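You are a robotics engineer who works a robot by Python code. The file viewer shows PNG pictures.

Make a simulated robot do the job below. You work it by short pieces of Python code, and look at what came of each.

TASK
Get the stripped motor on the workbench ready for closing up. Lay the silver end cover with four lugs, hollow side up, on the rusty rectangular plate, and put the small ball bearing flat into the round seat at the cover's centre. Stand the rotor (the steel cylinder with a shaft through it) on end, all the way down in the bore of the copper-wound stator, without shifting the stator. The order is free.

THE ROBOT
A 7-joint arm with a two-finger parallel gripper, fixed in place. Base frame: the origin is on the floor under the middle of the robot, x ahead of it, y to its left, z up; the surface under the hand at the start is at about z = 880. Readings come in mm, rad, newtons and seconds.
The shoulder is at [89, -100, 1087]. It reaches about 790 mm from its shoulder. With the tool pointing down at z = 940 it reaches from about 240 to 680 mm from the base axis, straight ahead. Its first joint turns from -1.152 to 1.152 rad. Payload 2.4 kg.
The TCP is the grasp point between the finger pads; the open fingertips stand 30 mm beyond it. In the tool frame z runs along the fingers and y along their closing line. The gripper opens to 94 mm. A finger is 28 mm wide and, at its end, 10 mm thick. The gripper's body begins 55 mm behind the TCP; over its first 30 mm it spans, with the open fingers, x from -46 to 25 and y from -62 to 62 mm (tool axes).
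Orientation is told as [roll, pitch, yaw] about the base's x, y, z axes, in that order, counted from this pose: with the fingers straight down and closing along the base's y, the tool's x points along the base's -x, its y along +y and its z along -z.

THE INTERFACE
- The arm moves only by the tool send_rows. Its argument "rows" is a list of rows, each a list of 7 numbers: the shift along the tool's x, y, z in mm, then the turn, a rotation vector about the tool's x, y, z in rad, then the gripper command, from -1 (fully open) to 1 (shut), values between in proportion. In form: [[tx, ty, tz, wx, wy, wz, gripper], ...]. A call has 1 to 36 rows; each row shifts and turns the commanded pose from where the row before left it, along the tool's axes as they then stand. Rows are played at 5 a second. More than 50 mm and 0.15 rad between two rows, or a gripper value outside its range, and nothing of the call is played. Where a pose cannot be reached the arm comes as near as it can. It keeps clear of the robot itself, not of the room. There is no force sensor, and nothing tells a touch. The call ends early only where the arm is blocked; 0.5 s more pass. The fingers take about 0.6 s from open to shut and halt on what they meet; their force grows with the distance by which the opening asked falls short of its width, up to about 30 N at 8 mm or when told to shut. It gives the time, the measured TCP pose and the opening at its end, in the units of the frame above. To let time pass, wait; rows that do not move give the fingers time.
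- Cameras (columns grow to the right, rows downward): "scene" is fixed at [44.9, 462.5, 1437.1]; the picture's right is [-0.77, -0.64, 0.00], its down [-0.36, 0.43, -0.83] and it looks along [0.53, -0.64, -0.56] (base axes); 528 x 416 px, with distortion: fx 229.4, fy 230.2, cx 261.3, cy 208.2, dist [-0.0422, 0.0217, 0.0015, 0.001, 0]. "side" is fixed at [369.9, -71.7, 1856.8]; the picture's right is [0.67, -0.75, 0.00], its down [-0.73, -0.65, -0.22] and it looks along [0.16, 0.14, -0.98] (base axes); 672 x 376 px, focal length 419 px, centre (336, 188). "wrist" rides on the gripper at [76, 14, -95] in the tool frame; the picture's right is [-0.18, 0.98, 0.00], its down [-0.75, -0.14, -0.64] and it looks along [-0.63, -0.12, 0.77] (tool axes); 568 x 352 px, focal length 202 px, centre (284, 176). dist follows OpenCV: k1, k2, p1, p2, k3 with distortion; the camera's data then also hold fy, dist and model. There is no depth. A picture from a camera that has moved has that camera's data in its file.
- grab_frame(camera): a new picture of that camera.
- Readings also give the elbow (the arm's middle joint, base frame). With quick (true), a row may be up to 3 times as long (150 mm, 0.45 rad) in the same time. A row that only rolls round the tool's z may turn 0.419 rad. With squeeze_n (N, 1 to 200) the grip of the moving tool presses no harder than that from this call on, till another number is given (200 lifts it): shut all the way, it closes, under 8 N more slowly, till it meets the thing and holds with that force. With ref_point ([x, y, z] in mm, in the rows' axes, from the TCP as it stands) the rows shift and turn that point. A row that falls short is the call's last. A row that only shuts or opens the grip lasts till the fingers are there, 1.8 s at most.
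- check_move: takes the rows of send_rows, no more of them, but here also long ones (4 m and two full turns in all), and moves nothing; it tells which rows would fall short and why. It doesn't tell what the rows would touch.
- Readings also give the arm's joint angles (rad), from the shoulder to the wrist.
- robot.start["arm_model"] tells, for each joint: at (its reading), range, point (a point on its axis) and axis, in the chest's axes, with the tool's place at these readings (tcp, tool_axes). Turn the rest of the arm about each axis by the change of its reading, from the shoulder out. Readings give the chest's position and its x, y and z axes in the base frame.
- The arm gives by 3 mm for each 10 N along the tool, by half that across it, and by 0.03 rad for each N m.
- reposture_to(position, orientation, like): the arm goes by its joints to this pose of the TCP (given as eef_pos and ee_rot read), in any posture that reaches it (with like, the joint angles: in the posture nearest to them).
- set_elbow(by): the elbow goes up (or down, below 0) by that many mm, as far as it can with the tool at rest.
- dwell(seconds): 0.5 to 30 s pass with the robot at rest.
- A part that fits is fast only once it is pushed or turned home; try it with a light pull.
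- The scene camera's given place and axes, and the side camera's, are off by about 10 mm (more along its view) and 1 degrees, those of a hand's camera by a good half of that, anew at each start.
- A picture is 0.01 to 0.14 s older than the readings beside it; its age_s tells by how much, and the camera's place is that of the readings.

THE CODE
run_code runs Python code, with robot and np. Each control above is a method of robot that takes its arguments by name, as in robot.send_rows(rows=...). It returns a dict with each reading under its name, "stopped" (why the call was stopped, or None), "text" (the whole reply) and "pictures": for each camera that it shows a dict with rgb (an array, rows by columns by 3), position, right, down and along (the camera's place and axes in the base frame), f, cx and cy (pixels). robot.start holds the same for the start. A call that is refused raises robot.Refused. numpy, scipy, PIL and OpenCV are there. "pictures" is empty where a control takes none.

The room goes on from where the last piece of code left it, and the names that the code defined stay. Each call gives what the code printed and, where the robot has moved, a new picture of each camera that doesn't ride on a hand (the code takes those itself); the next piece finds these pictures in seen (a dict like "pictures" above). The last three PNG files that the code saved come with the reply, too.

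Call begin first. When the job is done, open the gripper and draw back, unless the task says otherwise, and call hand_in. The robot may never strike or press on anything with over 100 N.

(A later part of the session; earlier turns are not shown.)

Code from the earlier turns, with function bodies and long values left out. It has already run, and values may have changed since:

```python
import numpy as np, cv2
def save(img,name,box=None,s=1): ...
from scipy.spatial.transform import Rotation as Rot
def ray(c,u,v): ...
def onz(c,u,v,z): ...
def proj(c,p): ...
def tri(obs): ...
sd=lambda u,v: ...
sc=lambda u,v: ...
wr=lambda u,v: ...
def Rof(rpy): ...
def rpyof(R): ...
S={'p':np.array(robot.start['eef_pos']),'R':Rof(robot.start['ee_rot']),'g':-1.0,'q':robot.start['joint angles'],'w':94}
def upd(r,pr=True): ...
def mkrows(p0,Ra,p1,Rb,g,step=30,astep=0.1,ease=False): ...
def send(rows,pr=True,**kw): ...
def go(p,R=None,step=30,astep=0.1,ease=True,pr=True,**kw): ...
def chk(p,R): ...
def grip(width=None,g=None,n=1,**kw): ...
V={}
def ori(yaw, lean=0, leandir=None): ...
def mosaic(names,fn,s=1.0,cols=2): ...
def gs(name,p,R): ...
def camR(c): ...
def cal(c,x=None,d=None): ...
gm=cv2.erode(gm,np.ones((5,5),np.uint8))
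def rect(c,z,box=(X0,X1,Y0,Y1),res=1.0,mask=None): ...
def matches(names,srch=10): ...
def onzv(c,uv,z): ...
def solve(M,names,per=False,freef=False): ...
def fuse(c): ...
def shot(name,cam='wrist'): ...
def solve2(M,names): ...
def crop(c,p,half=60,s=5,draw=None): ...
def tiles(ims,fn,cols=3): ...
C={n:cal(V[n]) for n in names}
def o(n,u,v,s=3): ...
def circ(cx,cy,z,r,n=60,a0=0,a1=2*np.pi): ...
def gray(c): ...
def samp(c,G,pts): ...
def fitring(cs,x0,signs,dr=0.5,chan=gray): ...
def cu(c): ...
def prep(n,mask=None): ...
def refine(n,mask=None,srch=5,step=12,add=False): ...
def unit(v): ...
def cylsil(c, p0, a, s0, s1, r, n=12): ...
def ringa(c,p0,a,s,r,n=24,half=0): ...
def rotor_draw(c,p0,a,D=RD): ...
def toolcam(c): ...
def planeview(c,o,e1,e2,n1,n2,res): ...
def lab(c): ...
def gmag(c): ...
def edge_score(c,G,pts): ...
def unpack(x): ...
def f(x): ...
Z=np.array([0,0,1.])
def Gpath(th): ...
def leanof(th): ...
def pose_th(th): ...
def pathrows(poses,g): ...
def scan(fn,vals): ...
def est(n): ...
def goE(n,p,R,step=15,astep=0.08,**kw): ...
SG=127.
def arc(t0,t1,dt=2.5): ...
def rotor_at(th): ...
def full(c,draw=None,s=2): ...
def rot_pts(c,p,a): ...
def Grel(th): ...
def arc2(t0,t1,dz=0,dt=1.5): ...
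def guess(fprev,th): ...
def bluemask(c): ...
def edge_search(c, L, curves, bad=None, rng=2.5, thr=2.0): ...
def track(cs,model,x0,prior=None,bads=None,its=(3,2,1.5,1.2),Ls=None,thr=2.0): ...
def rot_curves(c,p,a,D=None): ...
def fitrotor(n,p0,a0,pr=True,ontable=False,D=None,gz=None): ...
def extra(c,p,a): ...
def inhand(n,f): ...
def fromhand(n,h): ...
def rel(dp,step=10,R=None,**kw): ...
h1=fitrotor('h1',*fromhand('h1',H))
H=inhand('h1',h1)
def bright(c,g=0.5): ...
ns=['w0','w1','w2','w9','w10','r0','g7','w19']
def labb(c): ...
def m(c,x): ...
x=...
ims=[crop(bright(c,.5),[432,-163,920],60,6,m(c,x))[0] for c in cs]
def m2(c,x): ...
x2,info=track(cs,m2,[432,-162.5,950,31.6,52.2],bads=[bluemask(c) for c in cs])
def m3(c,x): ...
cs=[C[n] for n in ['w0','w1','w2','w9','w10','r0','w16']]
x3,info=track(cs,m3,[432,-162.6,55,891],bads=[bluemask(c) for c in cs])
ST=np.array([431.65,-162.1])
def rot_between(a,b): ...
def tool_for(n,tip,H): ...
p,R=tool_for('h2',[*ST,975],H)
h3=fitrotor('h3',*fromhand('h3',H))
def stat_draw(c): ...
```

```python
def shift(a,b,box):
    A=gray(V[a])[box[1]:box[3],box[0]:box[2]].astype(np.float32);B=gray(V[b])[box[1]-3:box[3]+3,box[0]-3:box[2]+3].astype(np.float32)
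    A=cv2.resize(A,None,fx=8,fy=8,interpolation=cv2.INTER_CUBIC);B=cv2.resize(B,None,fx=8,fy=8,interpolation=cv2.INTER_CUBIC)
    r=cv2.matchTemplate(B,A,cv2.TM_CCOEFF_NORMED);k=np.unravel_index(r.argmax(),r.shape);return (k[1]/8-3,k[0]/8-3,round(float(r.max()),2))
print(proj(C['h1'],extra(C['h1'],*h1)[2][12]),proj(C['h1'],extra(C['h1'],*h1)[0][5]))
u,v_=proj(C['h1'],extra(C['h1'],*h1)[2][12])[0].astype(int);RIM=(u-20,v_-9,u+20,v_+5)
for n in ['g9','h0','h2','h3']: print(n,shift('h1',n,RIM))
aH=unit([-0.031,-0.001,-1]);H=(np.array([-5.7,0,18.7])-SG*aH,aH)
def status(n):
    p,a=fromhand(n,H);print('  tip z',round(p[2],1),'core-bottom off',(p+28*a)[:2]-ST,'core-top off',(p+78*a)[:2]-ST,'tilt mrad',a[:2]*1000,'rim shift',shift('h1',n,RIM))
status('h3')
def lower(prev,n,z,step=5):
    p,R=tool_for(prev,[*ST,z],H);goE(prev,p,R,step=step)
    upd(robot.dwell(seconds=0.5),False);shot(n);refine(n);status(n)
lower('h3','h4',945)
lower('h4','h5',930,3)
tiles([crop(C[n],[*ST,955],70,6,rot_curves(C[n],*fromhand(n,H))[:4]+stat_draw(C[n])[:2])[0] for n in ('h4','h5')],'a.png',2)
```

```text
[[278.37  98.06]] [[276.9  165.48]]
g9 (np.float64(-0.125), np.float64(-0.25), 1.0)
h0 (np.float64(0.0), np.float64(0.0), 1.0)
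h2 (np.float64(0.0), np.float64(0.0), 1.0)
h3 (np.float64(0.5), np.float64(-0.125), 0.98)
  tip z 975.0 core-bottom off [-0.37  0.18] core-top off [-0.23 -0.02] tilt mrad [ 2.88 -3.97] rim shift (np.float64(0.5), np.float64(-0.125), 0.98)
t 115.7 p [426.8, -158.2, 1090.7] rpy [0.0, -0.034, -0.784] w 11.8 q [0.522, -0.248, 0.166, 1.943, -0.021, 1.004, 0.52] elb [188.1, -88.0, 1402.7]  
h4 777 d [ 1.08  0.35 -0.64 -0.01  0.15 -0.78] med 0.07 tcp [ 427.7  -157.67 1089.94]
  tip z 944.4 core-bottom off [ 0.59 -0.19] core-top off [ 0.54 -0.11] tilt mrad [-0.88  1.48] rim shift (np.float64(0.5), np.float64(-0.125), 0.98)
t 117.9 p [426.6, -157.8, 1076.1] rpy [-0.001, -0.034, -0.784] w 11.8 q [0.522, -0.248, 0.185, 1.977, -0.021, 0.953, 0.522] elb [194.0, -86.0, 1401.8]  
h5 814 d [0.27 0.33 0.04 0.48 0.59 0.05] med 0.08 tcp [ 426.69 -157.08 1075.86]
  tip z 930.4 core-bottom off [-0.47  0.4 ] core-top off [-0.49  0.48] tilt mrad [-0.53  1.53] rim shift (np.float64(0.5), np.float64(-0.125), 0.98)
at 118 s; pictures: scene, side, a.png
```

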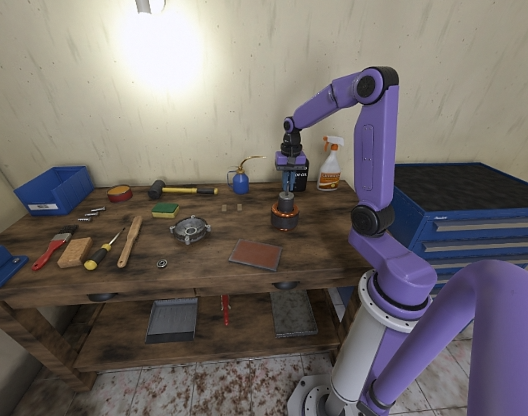

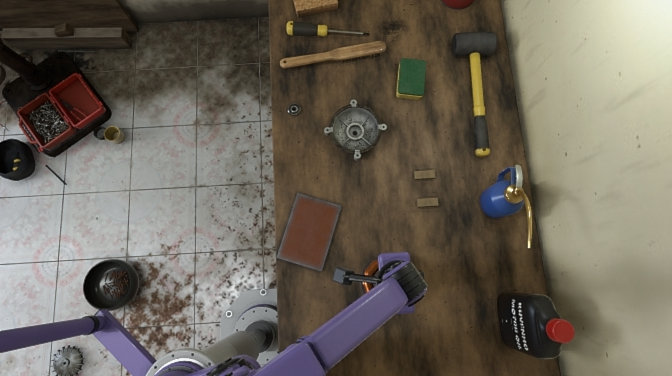

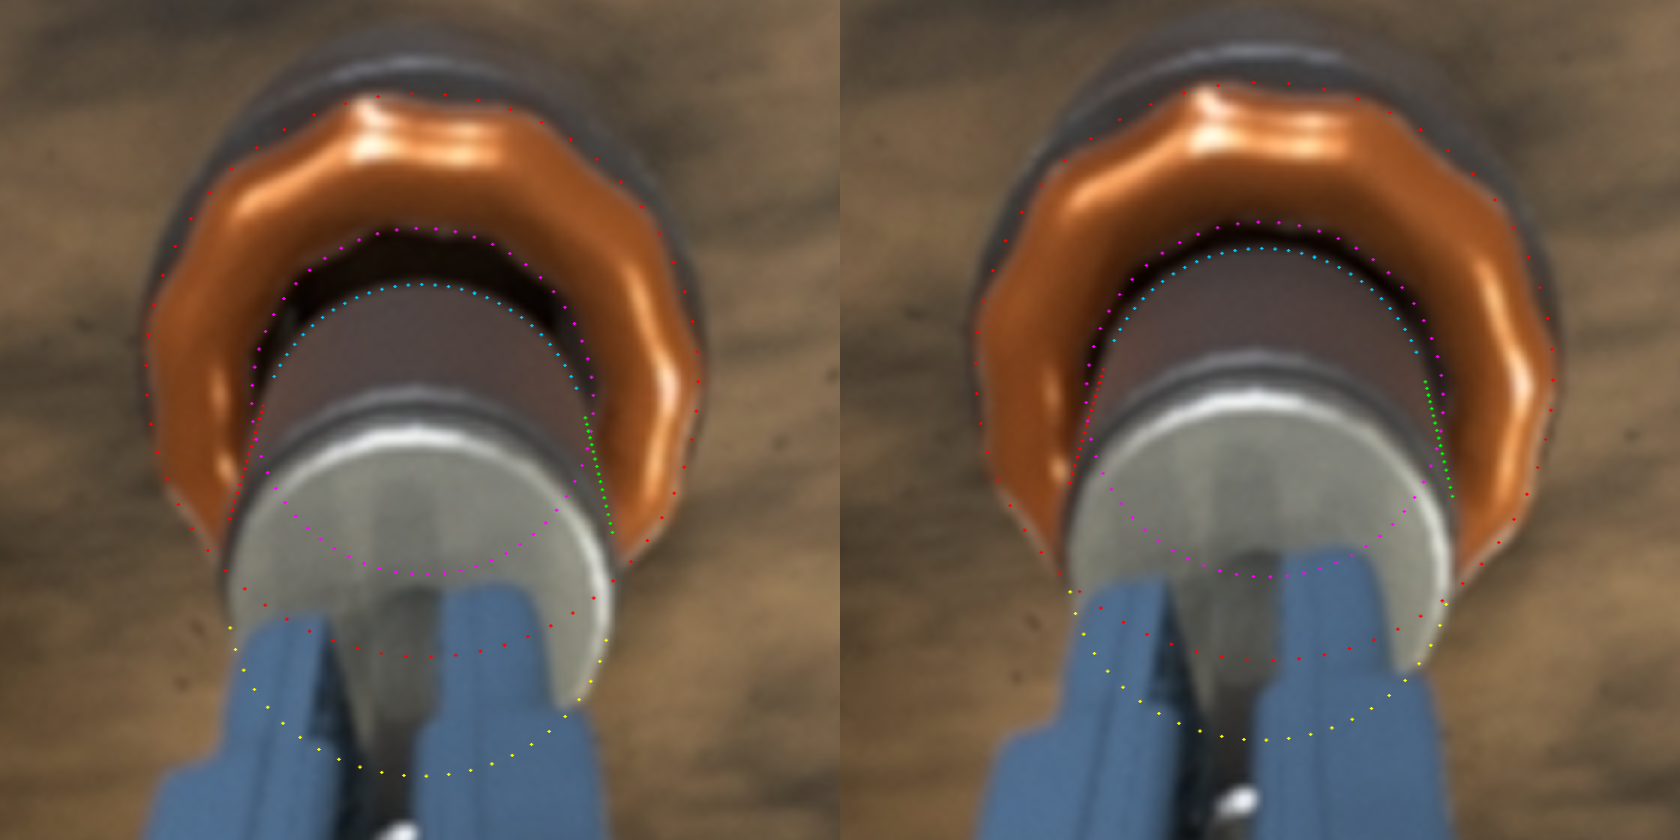

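```python
def stepdown(prev,n,dz,gain=0.5,step=2):
    p,a=fromhand(prev,H);off=(p+40*a)[:2]-ST
    rel([-gain*off[0],-gain*off[1],-dz],step,pr=False)
    upd(robot.dwell(seconds=0.5),False);shot(n);refine(n);status(n)
    got=p[2]-fromhand(n,H)[0][2];print('  asked',dz,'got',round(got,2));return got
stepdown('h5','h6',8)
stepdown('h6','h7',4)
g_=stepdown('h7','h8',4)
if g_>3.2: stepdown('h8','h9',4)
last=[n for n in ('h8','h9') if n in V][-1]
tiles([crop(C[n],[*ST,955],70,6,rot_curves(C[n],*fromhand(n,H))[:4]+stat_draw(C[n])[:2])[0] for n in ('h7',last)],'a.png',2)
```

```text
h6 830 d [ 0.46  1.07 -0.98  0.13  1.03 -0.1 ] med 0.08 tcp [ 427.36 -157.26 1068.16]
  tip z 922.7 core-bottom off [0.21 0.18] core-top off [0.18 0.27] tilt mrad [-0.63  1.82] rim shift (np.float64(0.5), np.float64(-0.125), 0.98)
  asked 8 got 7.69
h7 824 d [ 0.03  0.22  0.46  0.48  1.07 -0.6 ] med 0.07 tcp [ 426.87 -157.96 1064.02]
  tip z 918.5 core-bottom off [-0.26 -0.49] core-top off [-0.3  -0.41] tilt mrad [-0.71  1.64] rim shift (np.float64(0.5), np.float64(-0.125), 0.98)
  asked 4 got 4.14
h8 825 d [-0.02  0.67 -0.29 -0.06  0.65  0.58] med 0.08 tcp [ 426.5  -157.44 1062.54]
  tip z 917.0 core-bottom off [-0.83  0.2 ] core-top off [-0.78  0.21] tilt mrad [1.   0.15] rim shift (np.float64(0.5), np.float64(-0.125), 0.98)
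  asked 4 got 1.49
at 124 s; pictures: scene, side, a.png
```

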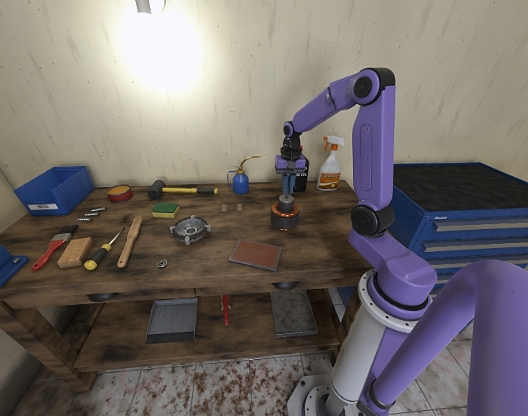

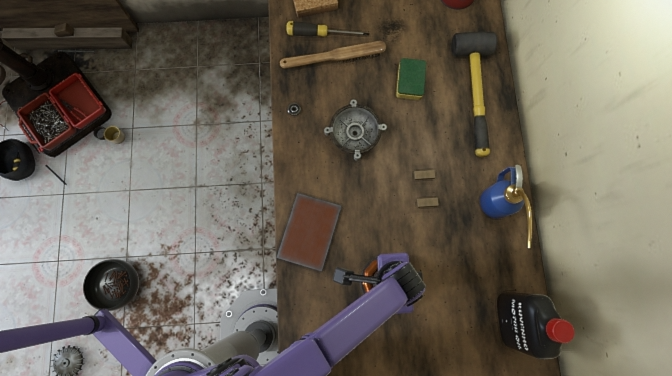

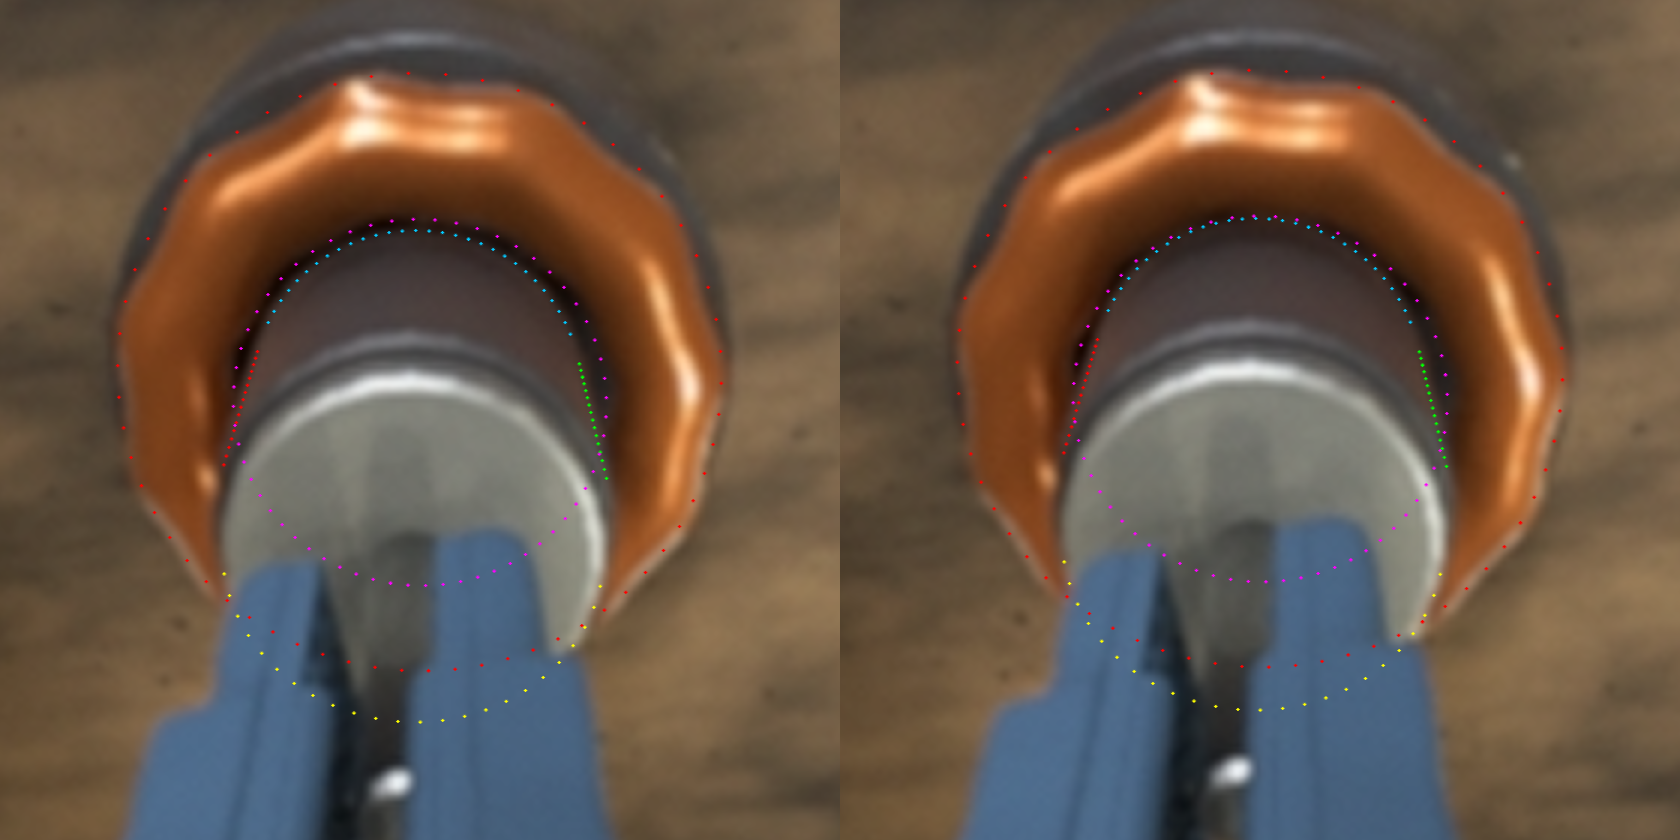

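```python
def nudge(n,dp,step=1.5):
    rel(dp,step,pr=False);upd(robot.dwell(seconds=0.5),False);shot(n);refine(n);status(n)
nudge('i0',[0.8,-0.1,3.5])
prev='i0'
for k in range(1,4):
    p,a=fromhand(prev,H);off=(p+30*a)[:2]-ST
    if np.linalg.norm(off)<0.3: break
    nudge('i%d'%k,[-0.7*off[0],-0.7*off[1],0]);prev='i%d'%k
g_=stepdown(prev,'i5',4,gain=0.3,step=1.5)
```

```text
i0 817 d [ 0.41  0.13  0.    0.22 -0.45  0.35] med 0.08 tcp [ 427.64 -156.87 1063.09]
  tip z 917.6 core-bottom off [0.52 0.62] core-top off [0.48 0.69] tilt mrad [-0.84  1.45] rim shift (np.float64(0.5), np.float64(-0.125), 0.98)
i1 843 d [ 0.48  0.97 -0.82  0.69 -0.69  0.14] med 0.07 tcp [ 427.53 -158.34 1063.89]
  tip z 918.4 core-bottom off [ 0.44 -0.84] core-top off [ 0.38 -0.78] tilt mrad [-1.11  1.33] rim shift (np.float64(0.5), np.float64(-0.125), 0.98)
i2 822 d [-0.61  0.81 -0.57 -0.04  0.6   0.83] med 0.07 tcp [ 426.71 -157.19 1063.56]
  tip z 918.1 core-bottom off [-0.5  0.3] core-top off [-0.5   0.37] tilt mrad [-0.05  1.47] rim shift (np.float64(0.5), np.float64(-0.125), 0.98)
i3 820 d [ 0.45  0.14  0.85 -0.16  0.91  0.33] med 0.08 tcp [ 427.45 -156.64 1064.17]
  tip z 918.7 core-bottom off [0.26 0.88] core-top off [0.25 0.93] tilt mrad [-0.21  1.17] rim shift (np.float64(0.5), np.float64(-0.125), 0.98)
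i5 820 d [ 0.67 -0.72  0.08 -0.95  0.98  0.46] med 0.08 tcp [ 427.64 -158.14 1062.17]
  tip z 916.7 core-bottom off [ 0.94 -0.08] core-top off [ 0.71 -0.25] tilt mrad [-4.43 -3.51] rim shift (np.float64(0.5), np.float64(-0.125), 0.98)
  asked 4 got 2.0
at 130 s; pictures: scene, side
```

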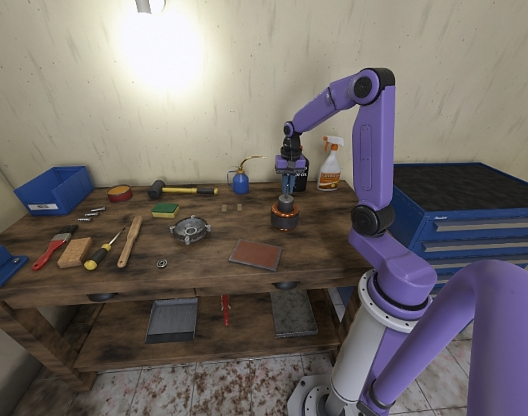

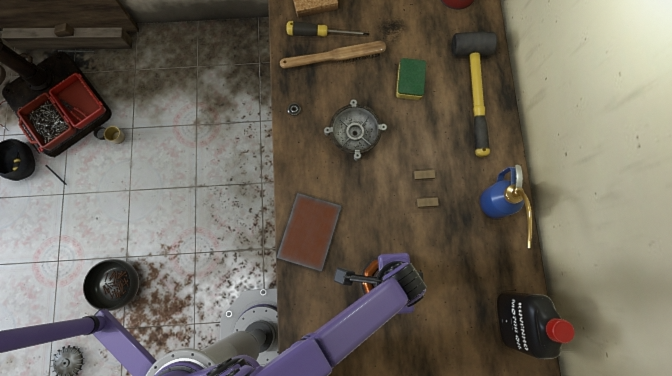

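```python
ST=np.array([431.65,-162.7])
def relpath(dps):
    rows=[[*map(float,S['R'].T@np.array(d,float)),0,0,0,S['g']] for d in dps]
    return send(rows,False)
def look(n):
    upd(robot.dwell(seconds=0.5),False);shot(n);refine(n);status(n)
relpath([[0,0,1.5],[-0.4,-0.3,1.5],[-0.4,-0.3,0.3],[0,0,0]]);look('j0')
relpath([[0,0,-1]]*4);look('j1')
```

```text
j0 836 d [ 0.29  0.72  0.05 -0.25  0.63  1.09] med 0.08 tcp [ 426.56 -158.39 1062.93]
  tip z 917.4 core-bottom off [-0.62 -0.38] core-top off [-0.63 -0.27] tilt mrad [-0.4   2.11] rim shift (np.float64(0.5), np.float64(-0.125), 0.98)
j1 833 d [ 0.72  0.13  0.18 -0.36  0.1   0.23] med 0.08 tcp [ 427.21 -158.59 1062.33]
  tip z 916.8 core-bottom off [-0.29 -0.59] core-top off [-0.17 -0.48] tilt mrad [2.39 2.23] rim shift (np.float64(0.375), np.float64(-0.25), 0.98)
at 133 s; pictures: scene, side
```

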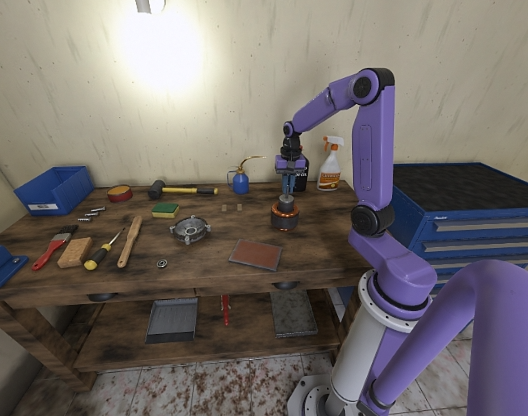

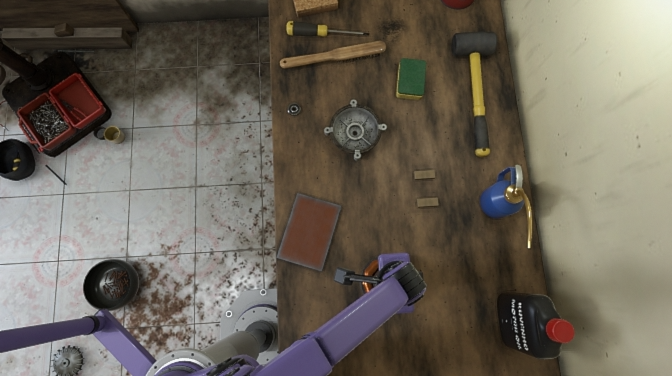

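```python
ST=np.array([432.0,-163.1])
relpath([[0,0,1],[0,0,1],[0.4,0,0],[0.4,0,0],[0.3,0,0],[0,0,0]]);look('j2')
p,a=fromhand('j2',H)
tiles([crop(C[n],[*ST,955],70,6,rot_curves(C[n],*fromhand(n,H))[:4]+stat_draw(C[n])[:2])[0] for n in ('j1','j2')],'a.png',2)
```

```text
j2 829 d [ 0.7   0.07  0.22 -0.08 -0.32  0.2 ] med 0.07 tcp [ 427.1  -158.68 1062.39]
  tip z 916.9 core-bottom off [-0.63 -0.24] core-top off [-0.56 -0.15] tilt mrad [1.38 1.79] rim shift (np.float64(0.375), np.float64(-0.25), 0.98)
at 135 s; pictures: scene, side, a.png
```

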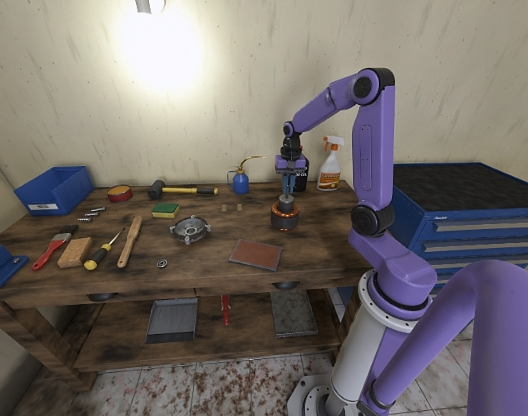

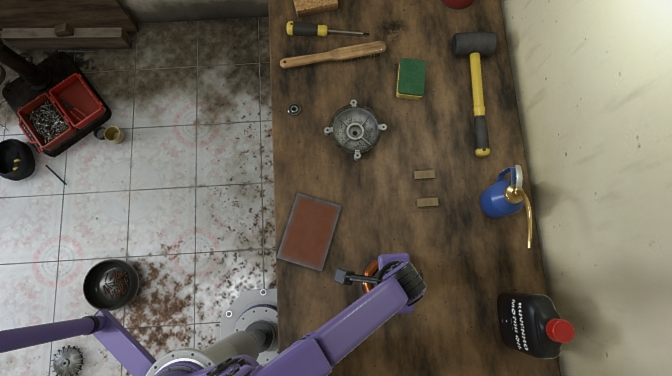

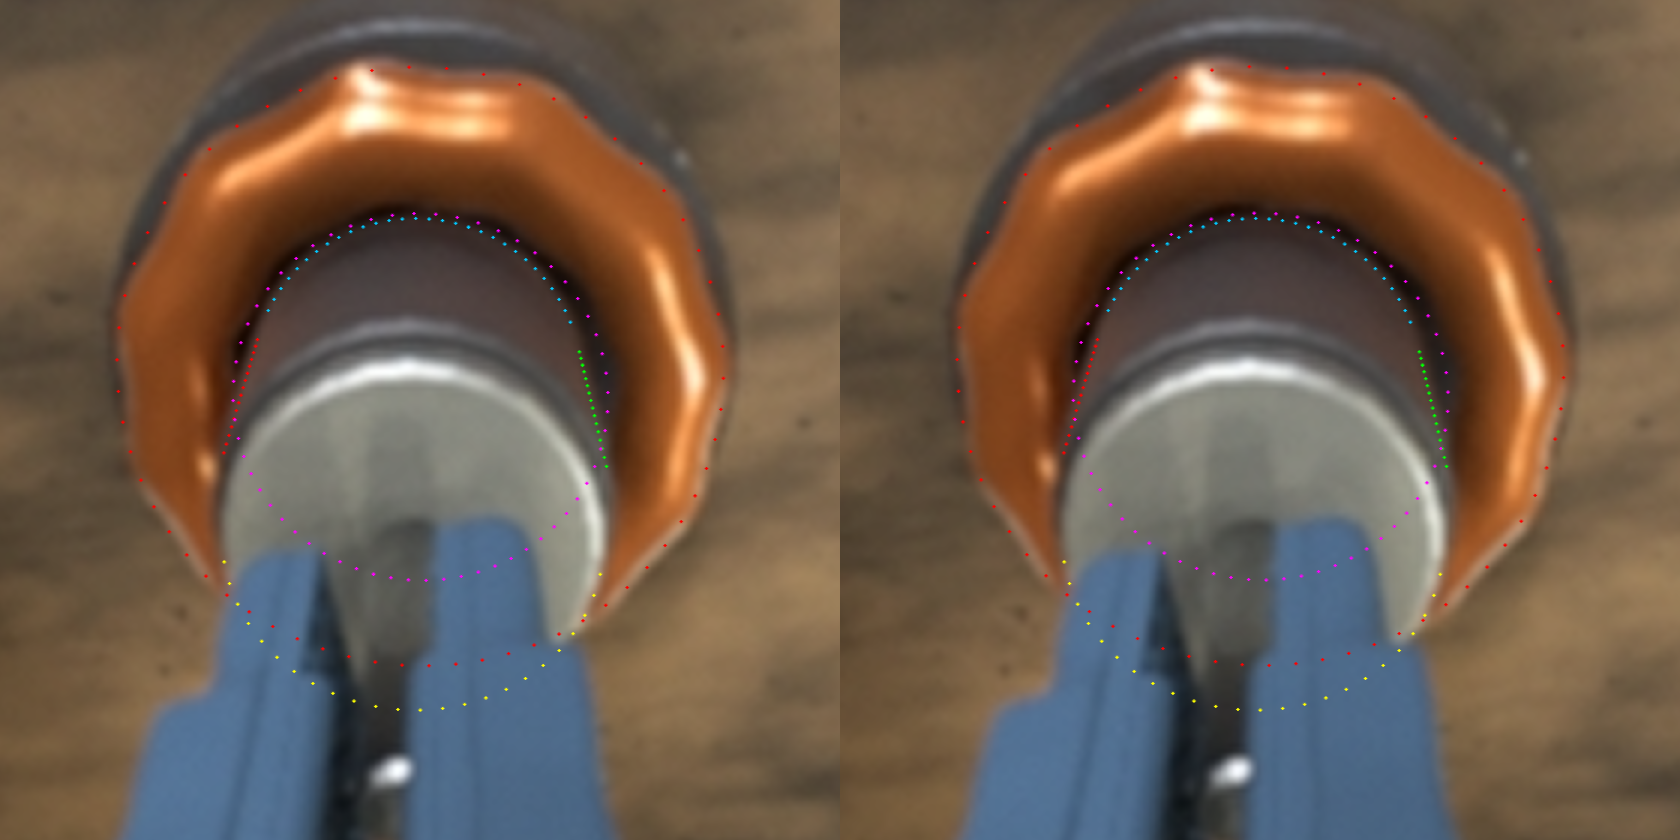

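```python
ST=np.array([431.65,-162.3])
def refq(n):
    import io,contextlib
    with contextlib.redirect_stdout(io.StringIO()): refine(n)
def lookq(n='t'):
    upd(robot.dwell(seconds=0.5),False);shot(n);refq(n);p,a=fromhand(n,H)
    off=(p+28*a)[:2]-ST;print('  z',round(p[2],2),'off',off,'tilt',a[:2]*1000);return p[2],off
relpath([[0,0,1],[0,0,1],[-0.4,0.4,0],[-0.3,0.4,0]]);z,off=lookq()
for k in range(8):
    if np.linalg.norm(off)<0.3 and z>917.1: break
    relpath([[-0.5*off[0],-0.5*off[1],0.5*(917.7-z)],[0,0,0]]);z,off=lookq()
print('down');relpath([[0,0,-0.7]]*4);z,off=lookq()
```

```text
z 917.27 off [ 1. -1.] tilt [-0.52  1.42]
  z 917.77 off [ 0.38 -0.25] tilt [-0.68  1.05]
  z 917.76 off [ 0.34 -0.24] tilt [-0.35  1.04]
  z 917.42 off [-0.25  0.55] tilt [-0.82  1.21]
  z 918.2 off [-0.97 -0.05] tilt [-0.12  1.7 ]
  z 917.42 off [-0.57  0.14] tilt [-0.44  1.  ]
  z 917.14 off [ 0.05 -0.6 ] tilt [-0.95  1.51]
  z 917.94 off [0.24 0.83] tilt [-0.62  1.26]
  z 918.25 off [ 0.09 -0.56] tilt [-1.34  1.89]
down
  z 916.71 off [ 0.14 -0.59] tilt [1.87 2.93]
at 146 s; pictures: scene, side
```

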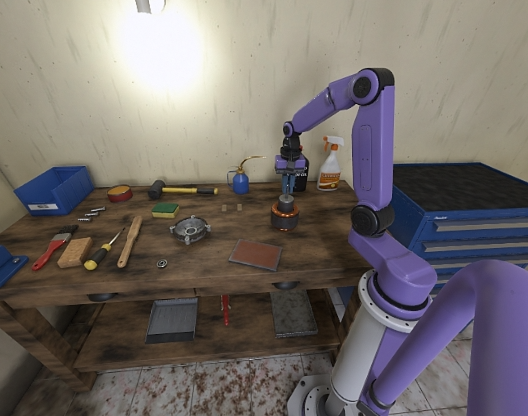

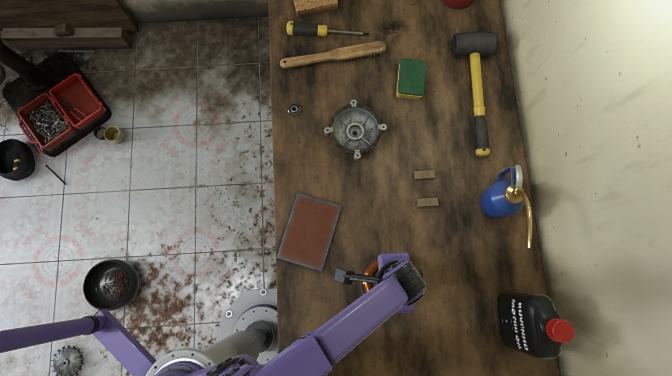

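```python
def spiral(r0,r1,n=30,turns=2.5,dz=0,c=(0,0)):
    t=np.linspace(0,1,n);pts=np.stack([c[0]+(r0+(r1-r0)*t)*np.cos(2*np.pi*turns*t),c[1]+(r0+(r1-r0)*t)*np.sin(2*np.pi*turns*t),dz*t],1)
    pts=np.vstack([[0,0,0],pts,(pts[-1]+[c[0],c[1],dz])/2,[c[0],c[1],dz]])
    relpath(np.diff(pts,axis=0))
for r0,r1,c in [(0.6,1.5,(0.2,0.4)),(1.3,2.0,(0,0))]:
    spiral(r0,r1,c=c);z,off=lookq()
    if z<916.3: break
```

```text
z 914.43 off [-0.21  0.69] tilt [1.7  5.55]
at 154 s; pictures: scene, side
```

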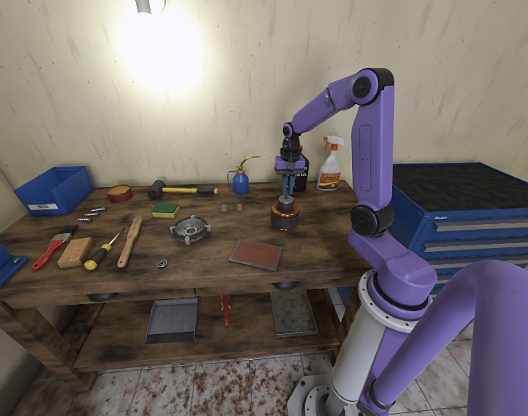

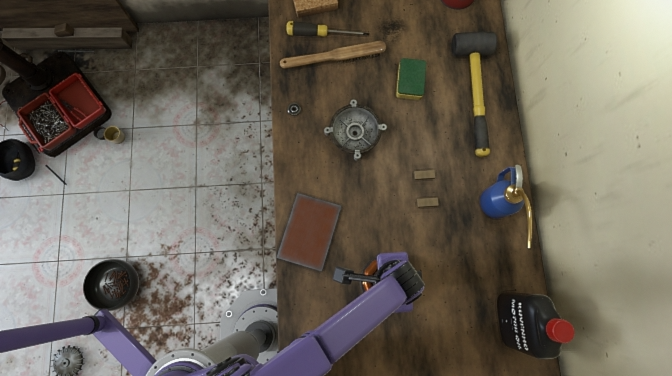

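```python
ST=np.array([431.4,-162.0])
def down(dz,lat=(0,0)):
    global z,off
    n=int(np.ceil(abs(dz)/1.5));z0=z
    relpath([[lat[0]/n,lat[1]/n,-dz/n]]*n);z,off=lookq();print('   asked',dz,'got',round(z0-z,2));return z0-z
g_=down(4,(-0.3,-0.6))
for dz in (5,6,6,6):
    if g_<0: break
    g_=down(dz,-0.4*off)
    if g_<dz-1.8: break
tiles([crop(C['t'],[*ST,955],80,5,stat_draw(C['t'])[:2])[0]],'a.png',1)
```

```text
z 910.86 off [0.19 0.19] tilt [0.23 2.7 ]
   asked 4 got 3.58
  z 906.01 off [0.2 0.2] tilt [0.28 1.8 ]
   asked 5 got 4.85
  z 900.81 off [ 0.21 -0.12] tilt [-0.16  0.3 ]
   asked 6 got 5.19
  z 894.77 off [ 0.19 -0.15] tilt [-0.87  1.12]
   asked 6 got 6.04
  z 888.29 off [ 0.22 -0.25] tilt [-0.03  0.18]
   asked 6 got 6.48
at 161 s; pictures: scene, side, a.png
```

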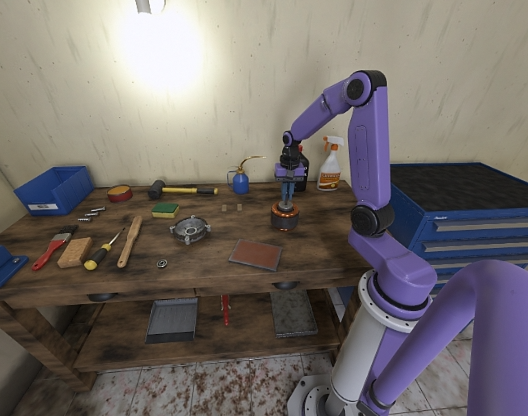

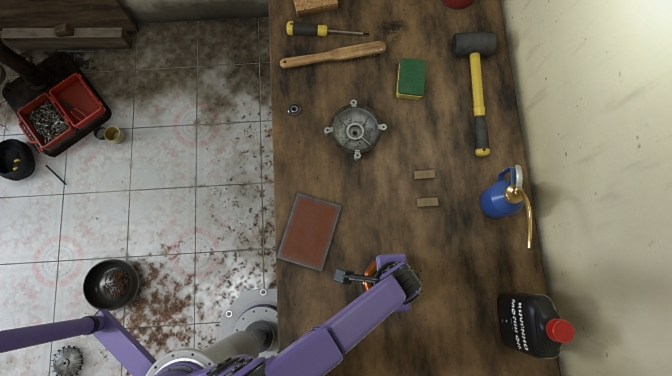

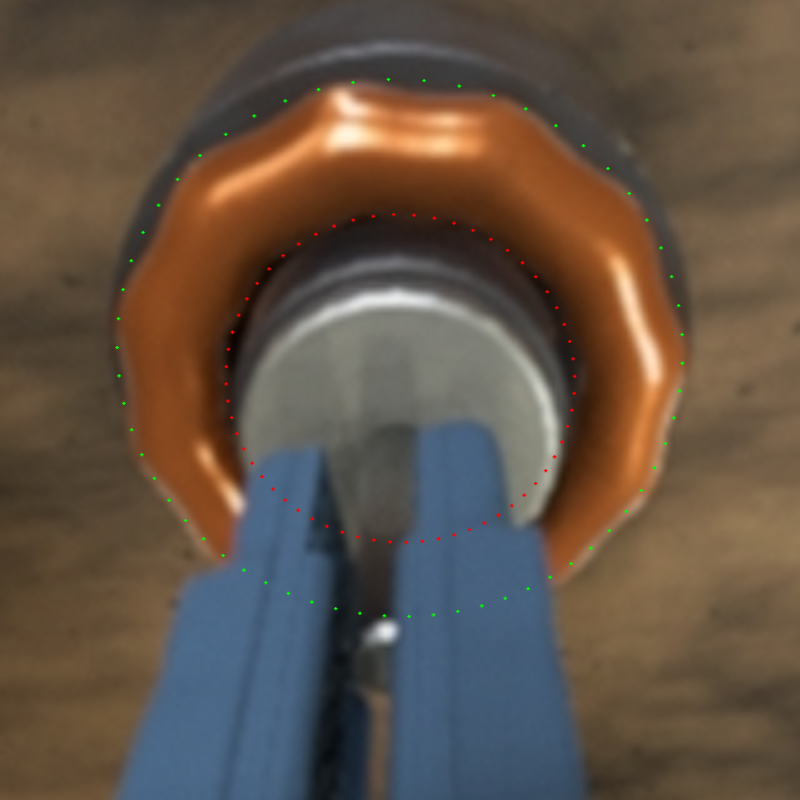

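```python
down(6);down(4);g_=down(2.5)
print('rim shift',shift('h1','t',RIM))
if z<880:
    grip(40,n=2);z,off=lookq('k0')
    pR=np.array([431.6,-162.1,878.7])
    tiles([crop(C['k0'],[*ST,965],80,5,rot_curves(C['k0'],pR,Z)[3:5]+extra(C['k0'],pR,Z))[0]],'a.png',1)
```

```text
z 882.87 off [ 0.44 -0.43] tilt [-1.23 -0.57]
   asked 6 got 5.42
  z 878.91 off [ 0.56 -0.51] tilt [-0.67  0.7 ]
   asked 4 got 3.96
  z 878.91 off [ 0.56 -0.49] tilt [-0.83  1.22]
   asked 2.5 got -0.0
rim shift (np.float64(0.375), np.float64(-0.125), 0.97)
t 166.3 p [427.4, -158.0, 1020.3] rpy [-0.002, -0.032, -0.783] w 39.7 q [0.515, -0.236, 0.295, 2.065, -0.024, 0.756, 0.524] elb [223.5, -95.0, 1392.8]  
  z 876.0 off [ 0.53 -0.51] tilt [-0.71  1.56]
at 167 s; pictures: scene, side, a.png
```

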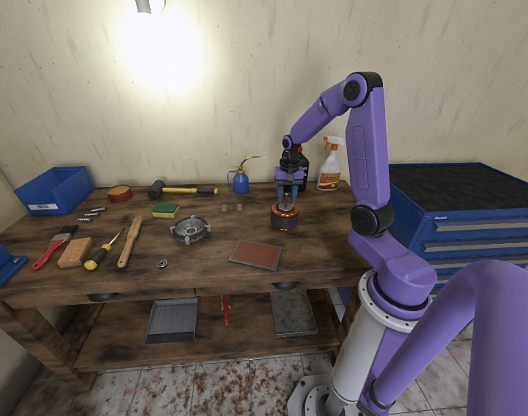

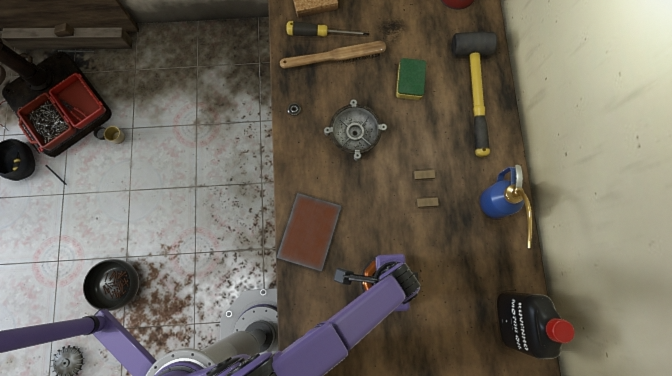

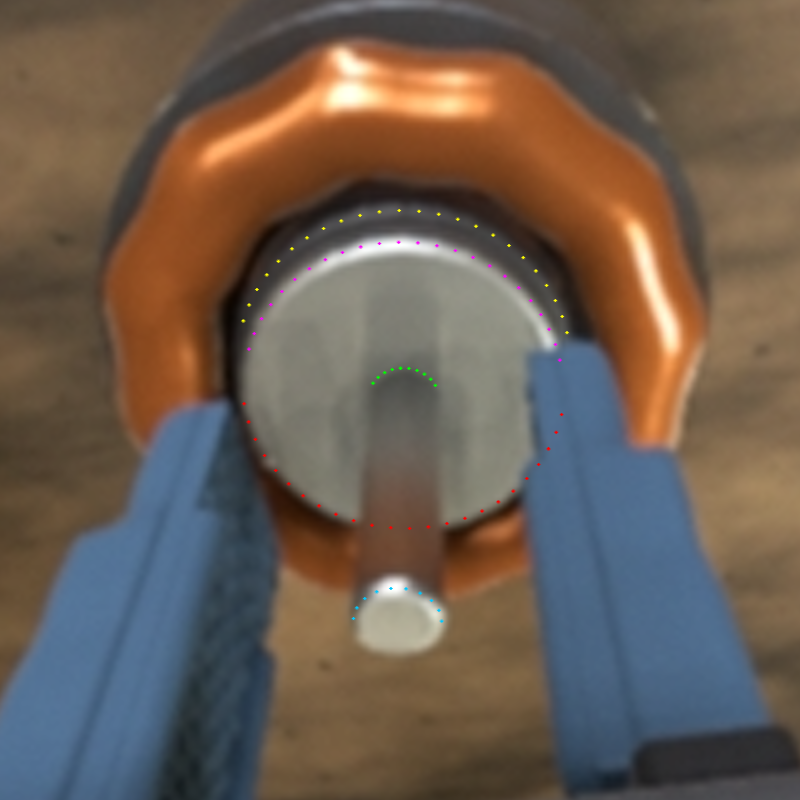

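```python
rel([0,0,70],15)
shot('k1');refine('k1')
go([560,20,1080],ori(0.0),pr=False)
gs('c0',[658,120,985],ori(0.785));refine('c0',add=True)
gs('c1',[660,140,980],ori(0.2,0.0));refine('c1',add=True)
gs('c2',[660,105,980],ori(-0.785));refine('c2',add=True)
SEAT=np.array([657.95,119.95])
# plane-sweep for the floor height by radius
ns=['c0','c1','c2','w5','w6','w12','w14','w15']
zs=np.arange(880,920,1.0);box=(658-65,658+65,120-65,120+65)
gx,gy=np.meshgrid(np.arange(box[0],box[1],.5),np.arange(box[2],box[3],.5),indexing='ij');rr_=np.hypot(gx-SEAT[0],gy-SEAT[1]);an=np.degrees(np.arctan2(gy-SEAT[1],gx-SEAT[0]))%90
tab=[]
for z_ in zs:
    st_=[]
    for n in ns:
        im,m_,_=rect(C[n],z_,box,0.5,gm);g=np.log(cv2.cvtColor(im,cv2.COLOR_RGB2GRAY).astype(np.float32)+10);g=(cv2.GaussianBlur(g,(0,0),1)-cv2.GaussianBlur(g,(0,0),3)).clip(-.1,.1)*(m_>0);st_.append(g)
    st_=np.array(st_);num=st_.sum(0)**2-(st_**2).sum(0);den=(st_**2).sum(0)*(len(ns)-1)
    tab.append([num[(abs(rr_-r)<2)&(abs(an-45)<25)].sum()/den[(abs(rr_-r)<2)&(abs(an-45)<25)].sum() for r in range(26,54,3)])
tab=np.array(tab)
for k,r in enumerate(range(26,54,3)): print(r,zs[tab[:,k].argmax()],round(tab[:,k].max(),2))
tiles([crop(C[n],[*SEAT,900],100,3)[0] for n in ['c0','c1','c2']],'a.png')
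```

```text
t 168.7 p [427.0, -158.2, 1090.2] rpy [-0.002, -0.032, -0.783] w 39.7 q [0.552, -0.286, 0.166, 1.939, -0.019, 1.007, 0.531] elb [187.8, -88.3, 1400.9]  
k1 791 d [ 0.32  0.62 -0.2  -0.31  0.63 -0.49] med 0.08 tcp [ 427.16 -157.62 1090.58]
t 174.0 p [659.0, 119.2, 986.4] rpy [0.002, -0.009, 0.78] w 39.7 q [0.079, -0.318, 1.108, 0.717, 0.005, 1.309, -0.541] elb [395.3, 52.9, 1227.0]  
c0 367 d [-0.11 -0.22 -0.18 -0.47  0.21 -0.48] med 0.08 tcp [658.69 118.69 986.29]
t 176.6 p [660.3, 138.8, 978.8] rpy [0.002, 0.001, 0.202] w 39.7 q [-0.023, -0.23, 1.145, 0.67, 0.002, 1.326, 0.049] elb [400.5, 73.8, 1216.9]  
c1 509 d [-0.3  -0.02  0.44 -1.85  0.87 -0.01] med 0.1 tcp [660.29 138.84 978.72]
t 179.7 p [659.1, 106.8, 982.0] rpy [-0.008, -0.004, -0.785] w 39.7 q [-0.075, -0.108, 1.089, 0.778, -0.007, 1.278, 0.969] elb [398.8, 59.8, 1233.1]  
c2 1102 d [-0.03 -0.63 -0.28  0.72 -0.15  0.51] med 0.08 tcp [659.3  105.71 980.29]
26 885.0 0.33
29 885.0 0.55
32 885.0 0.66
35 885.0 0.79
38 886.0 0.75
41 887.0 0.67
44 887.0 0.46
47 887.0 0.24
50 919.0 0.23
53 918.0 0.47
at 180 s; pictures: scene, side, a.png
```

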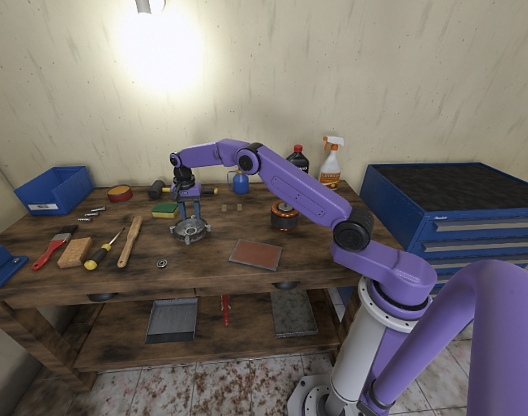

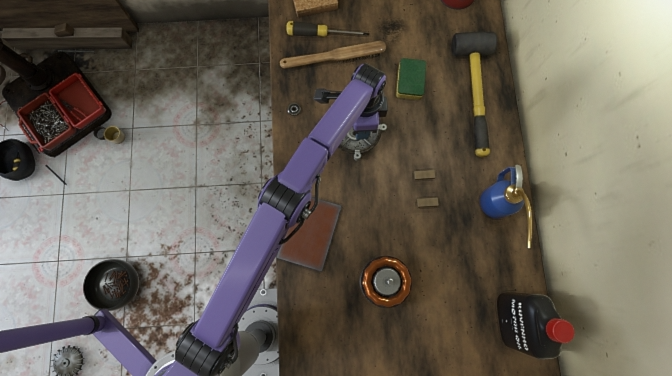

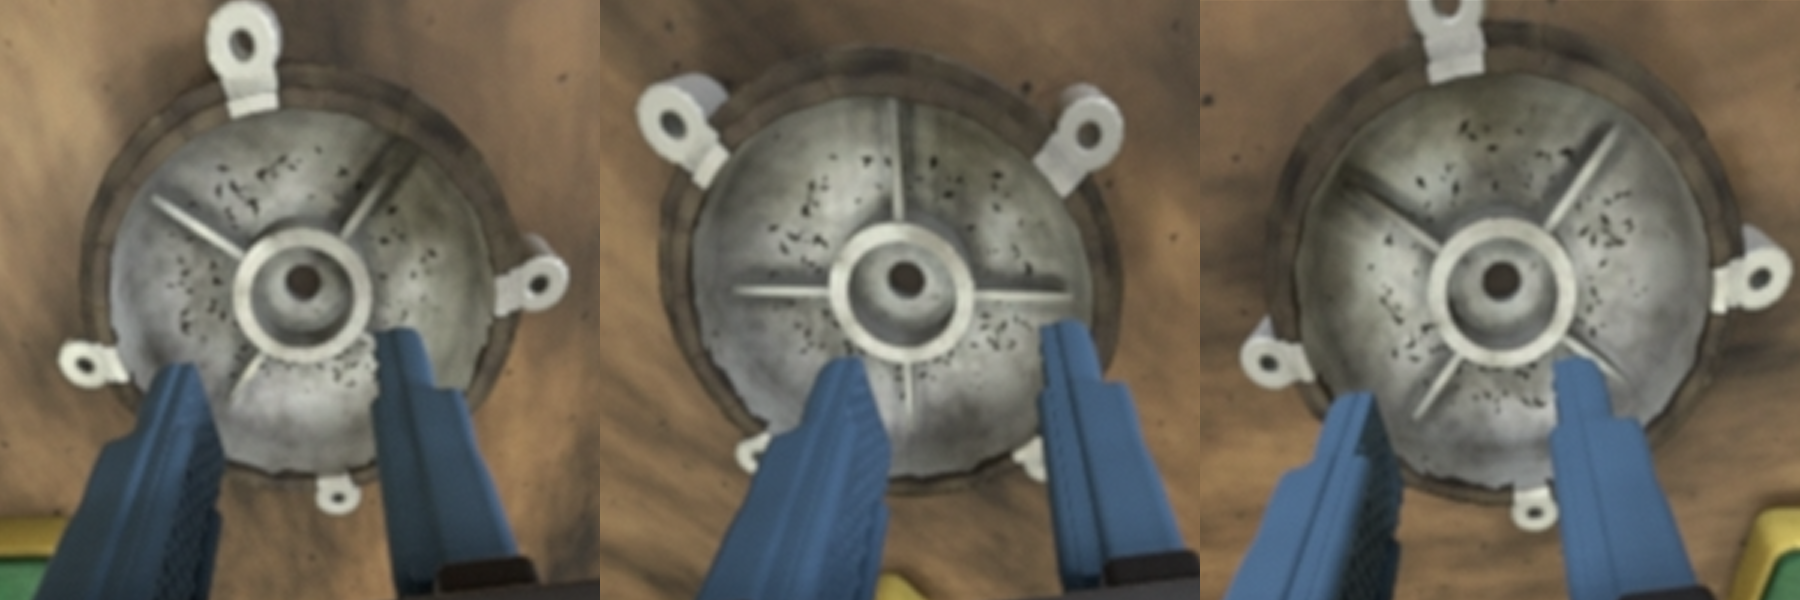

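```python
def mplate(c,x):
    e1=np.array([np.cos(x[2]),np.sin(x[2]),0]);e2=np.cross(Z,e1);o_=np.array([x[0],x[1],x[5]]);t=np.linspace(-.9,.9,14)[:,None];out=[]
    for nrm,tn,h,l in ((e1,e2,x[3],x[4]),(-e1,e2,x[3],x[4]),(e2,e1,x[4],x[3]),(-e2,e1,x[4],x[3])):
        # only the far (occluding) edges
        oo=np.array([405.8,41.4,882])+nrm*(80 if abs(nrm@[.91,.41,0])>.7 else 55)
        if (c['position']-oo)@nrm<-10: out.append(o_+nrm*h+tn*l*t)
    return out
cs=[C[n] for n in ['w0','w1','w2','w8','w10','w11','w16','w13','w18','w19']]
xp,info=track(cs,mplate,[405.8,41.4,0.42,80,55,883],bads=[bluemask(c)|(gm==0) for c in cs]);print(xp,info['sd'],info['med'],info['n'])
def mseat(c,x): return [circ(x[0],x[1],x[2],x[3],48),circ(x[0],x[1],x[2],x[4],48)]
cs=[C[n] for n in ['c0','c1','c2','w5','w6','w12','w14']]
xs,info=track(cs,mseat,[*SEAT,898,16.4,21.7],bads=[bluemask(c) for c in cs]);print(xs,info['sd'],info['med'],info['n'])
grip(53)
Rc=ori(-0.785)
goE('c2',[*xs[:2],945],Rc,step=10)
upd(robot.dwell(seconds=0.5),False);shot('c3');refine('c3')
goE('c3',[*xs[:2],919],Rc,step=5)
upd(robot.dwell(seconds=0.5),False);shot('c4');refine('c4')
tiles([full(C['c3']),full(C['c4'])],'a.png',1)
```

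```text
Traceback (most recent call last):
  File "code38", line 10, in <module>
    xp,info=track(cs,mplate,[405.8,41.4,0.42,80,55,883],bads=[bluemask(c)|(gm==0) for c in cs]);print(xp,info['sd'],info['med'],info['n'])
            ~~~~~^^^^^^^^^^^^^^^^^^^^^^^^^^^^^^^^^^^^^^^^^^^^^^^^^^^^^^^^^^^^^^^^^^^^^^^^^^^^^^
  File "code20", line 32, in track
    s=least_squares(f,x,loss='soft_l1');x=s.x
  File "code20", line 29, in f
    r=[((proj(c,np.vstack(model(c,x)))-U)*N).sum(1)*Wt/0.25 for c,(U,N,Wt) in zip(cs,ms)]
         ~~~~~~~~~~~~~~~~~~~~~~~~~~~~~^~
ValueError: operands could not be broadcast together with shapes (42,2) (28,2)
at 180 s; pictures: none, as the robot has not moved
```

```python
def mplate(c,x):
    e1=np.array([np.cos(x[2]),np.sin(x[2]),0]);e2=np.cross(Z,e1);o_=np.array([x[0],x[1],x[5]]);t=np.linspace(-.9,.9,14)[:,None];out=[]
    E1=np.array([np.cos(.42),np.sin(.42),0]);E2=np.cross(Z,E1)
    for nrm,tn,h,l,N0,h0_ in ((e1,e2,x[3],x[4],E1,80),(-e1,e2,x[3],x[4],-E1,80),(e2,e1,x[4],x[3],E2,55),(-e2,e1,x[4],x[3],-E2,55)):
        if (c['position']-np.array([405.8,41.4,882])-N0*h0_)@N0<-10: out.append(o_+nrm*h+tn*l*t)
    return out
cs=[C[n] for n in ['w0','w1','w2','w8','w10','w11','w16','w13','w18','w19']]
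xp,info=track(cs,mplate,[405.8,41.4,0.42,80,55,883],bads=[bluemask(c)|(gm==0) for c in cs]);print(xp,info['sd'],info['med'],info['n'])
def mseat(c,x): return [circ(x[0],x[1],x[2],x[3],48),circ(x[0],x[1],x[2],x[4],48)]
cs=[C[n] for n in ['c0','c1','c2','w5','w6','w12','w14']]
xs,info=track(cs,mseat,[*SEAT,898,16.4,21.7],bads=[bluemask(c) for c in cs]);print(xs,info['sd'],info['med'],info['n'])
assert np.linalg.norm(xs[:2]-SEAT)<1
grip(53)
Rc=ori(-0.785)
goE('c2',[*xs[:2],945],Rc,step=10)
upd(robot.dwell(seconds=0.5),False);shot('c3');refine('c3')
goE('c3',[*xs[:2],919],Rc,step=5)
upd(robot.dwell(seconds=0.5),False);shot('c4');refine('c4')
tiles([full(C['c3']),full(C['c4'])],'a.png',1)
```

```text
[404.44  40.5    0.43  79.98  54.98 886.79] [0.04 0.04 0.   0.07 0.05 0.1 ] 0.134 228
[657.96 119.99 897.75  16.42  21.73] [0.02 0.02 0.06 0.02 0.02] 0.107 671
t 180.4 p [659.1, 106.9, 982.0] rpy [-0.008, -0.004, -0.785] w 52.5 q [-0.075, -0.108, 1.089, 0.778, -0.007, 1.278, 0.969] elb [398.8, 59.8, 1233.1]  
t 182.0 p [657.6, 120.8, 944.5] rpy [0.0, -0.003, -0.783] w 52.5 q [-0.089, -0.117, 1.141, 0.808, -0.002, 1.19, 0.99] elb [402.0, 68.0, 1217.6]  
c3 1067 d [ 0.14  0.21  0.1  -0.03 -1.9   0.78] med 0.08 tcp [658.36 119.99 944.68]
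t 184.4 p [659.1, 120.1, 918.4] rpy [0.0, 0.01, -0.784] w 52.5 q [-0.089, -0.113, 1.19, 0.803, 0.007, 1.152, 0.984] elb [408.4, 68.3, 1202.4]  
c4 949 d [-0.5  -0.4   0.09 -1.33 -2.46 -0.66] med 0.08 tcp [658.33 119.87 919.69]
at 185 s; pictures: scene, side, a.png
```

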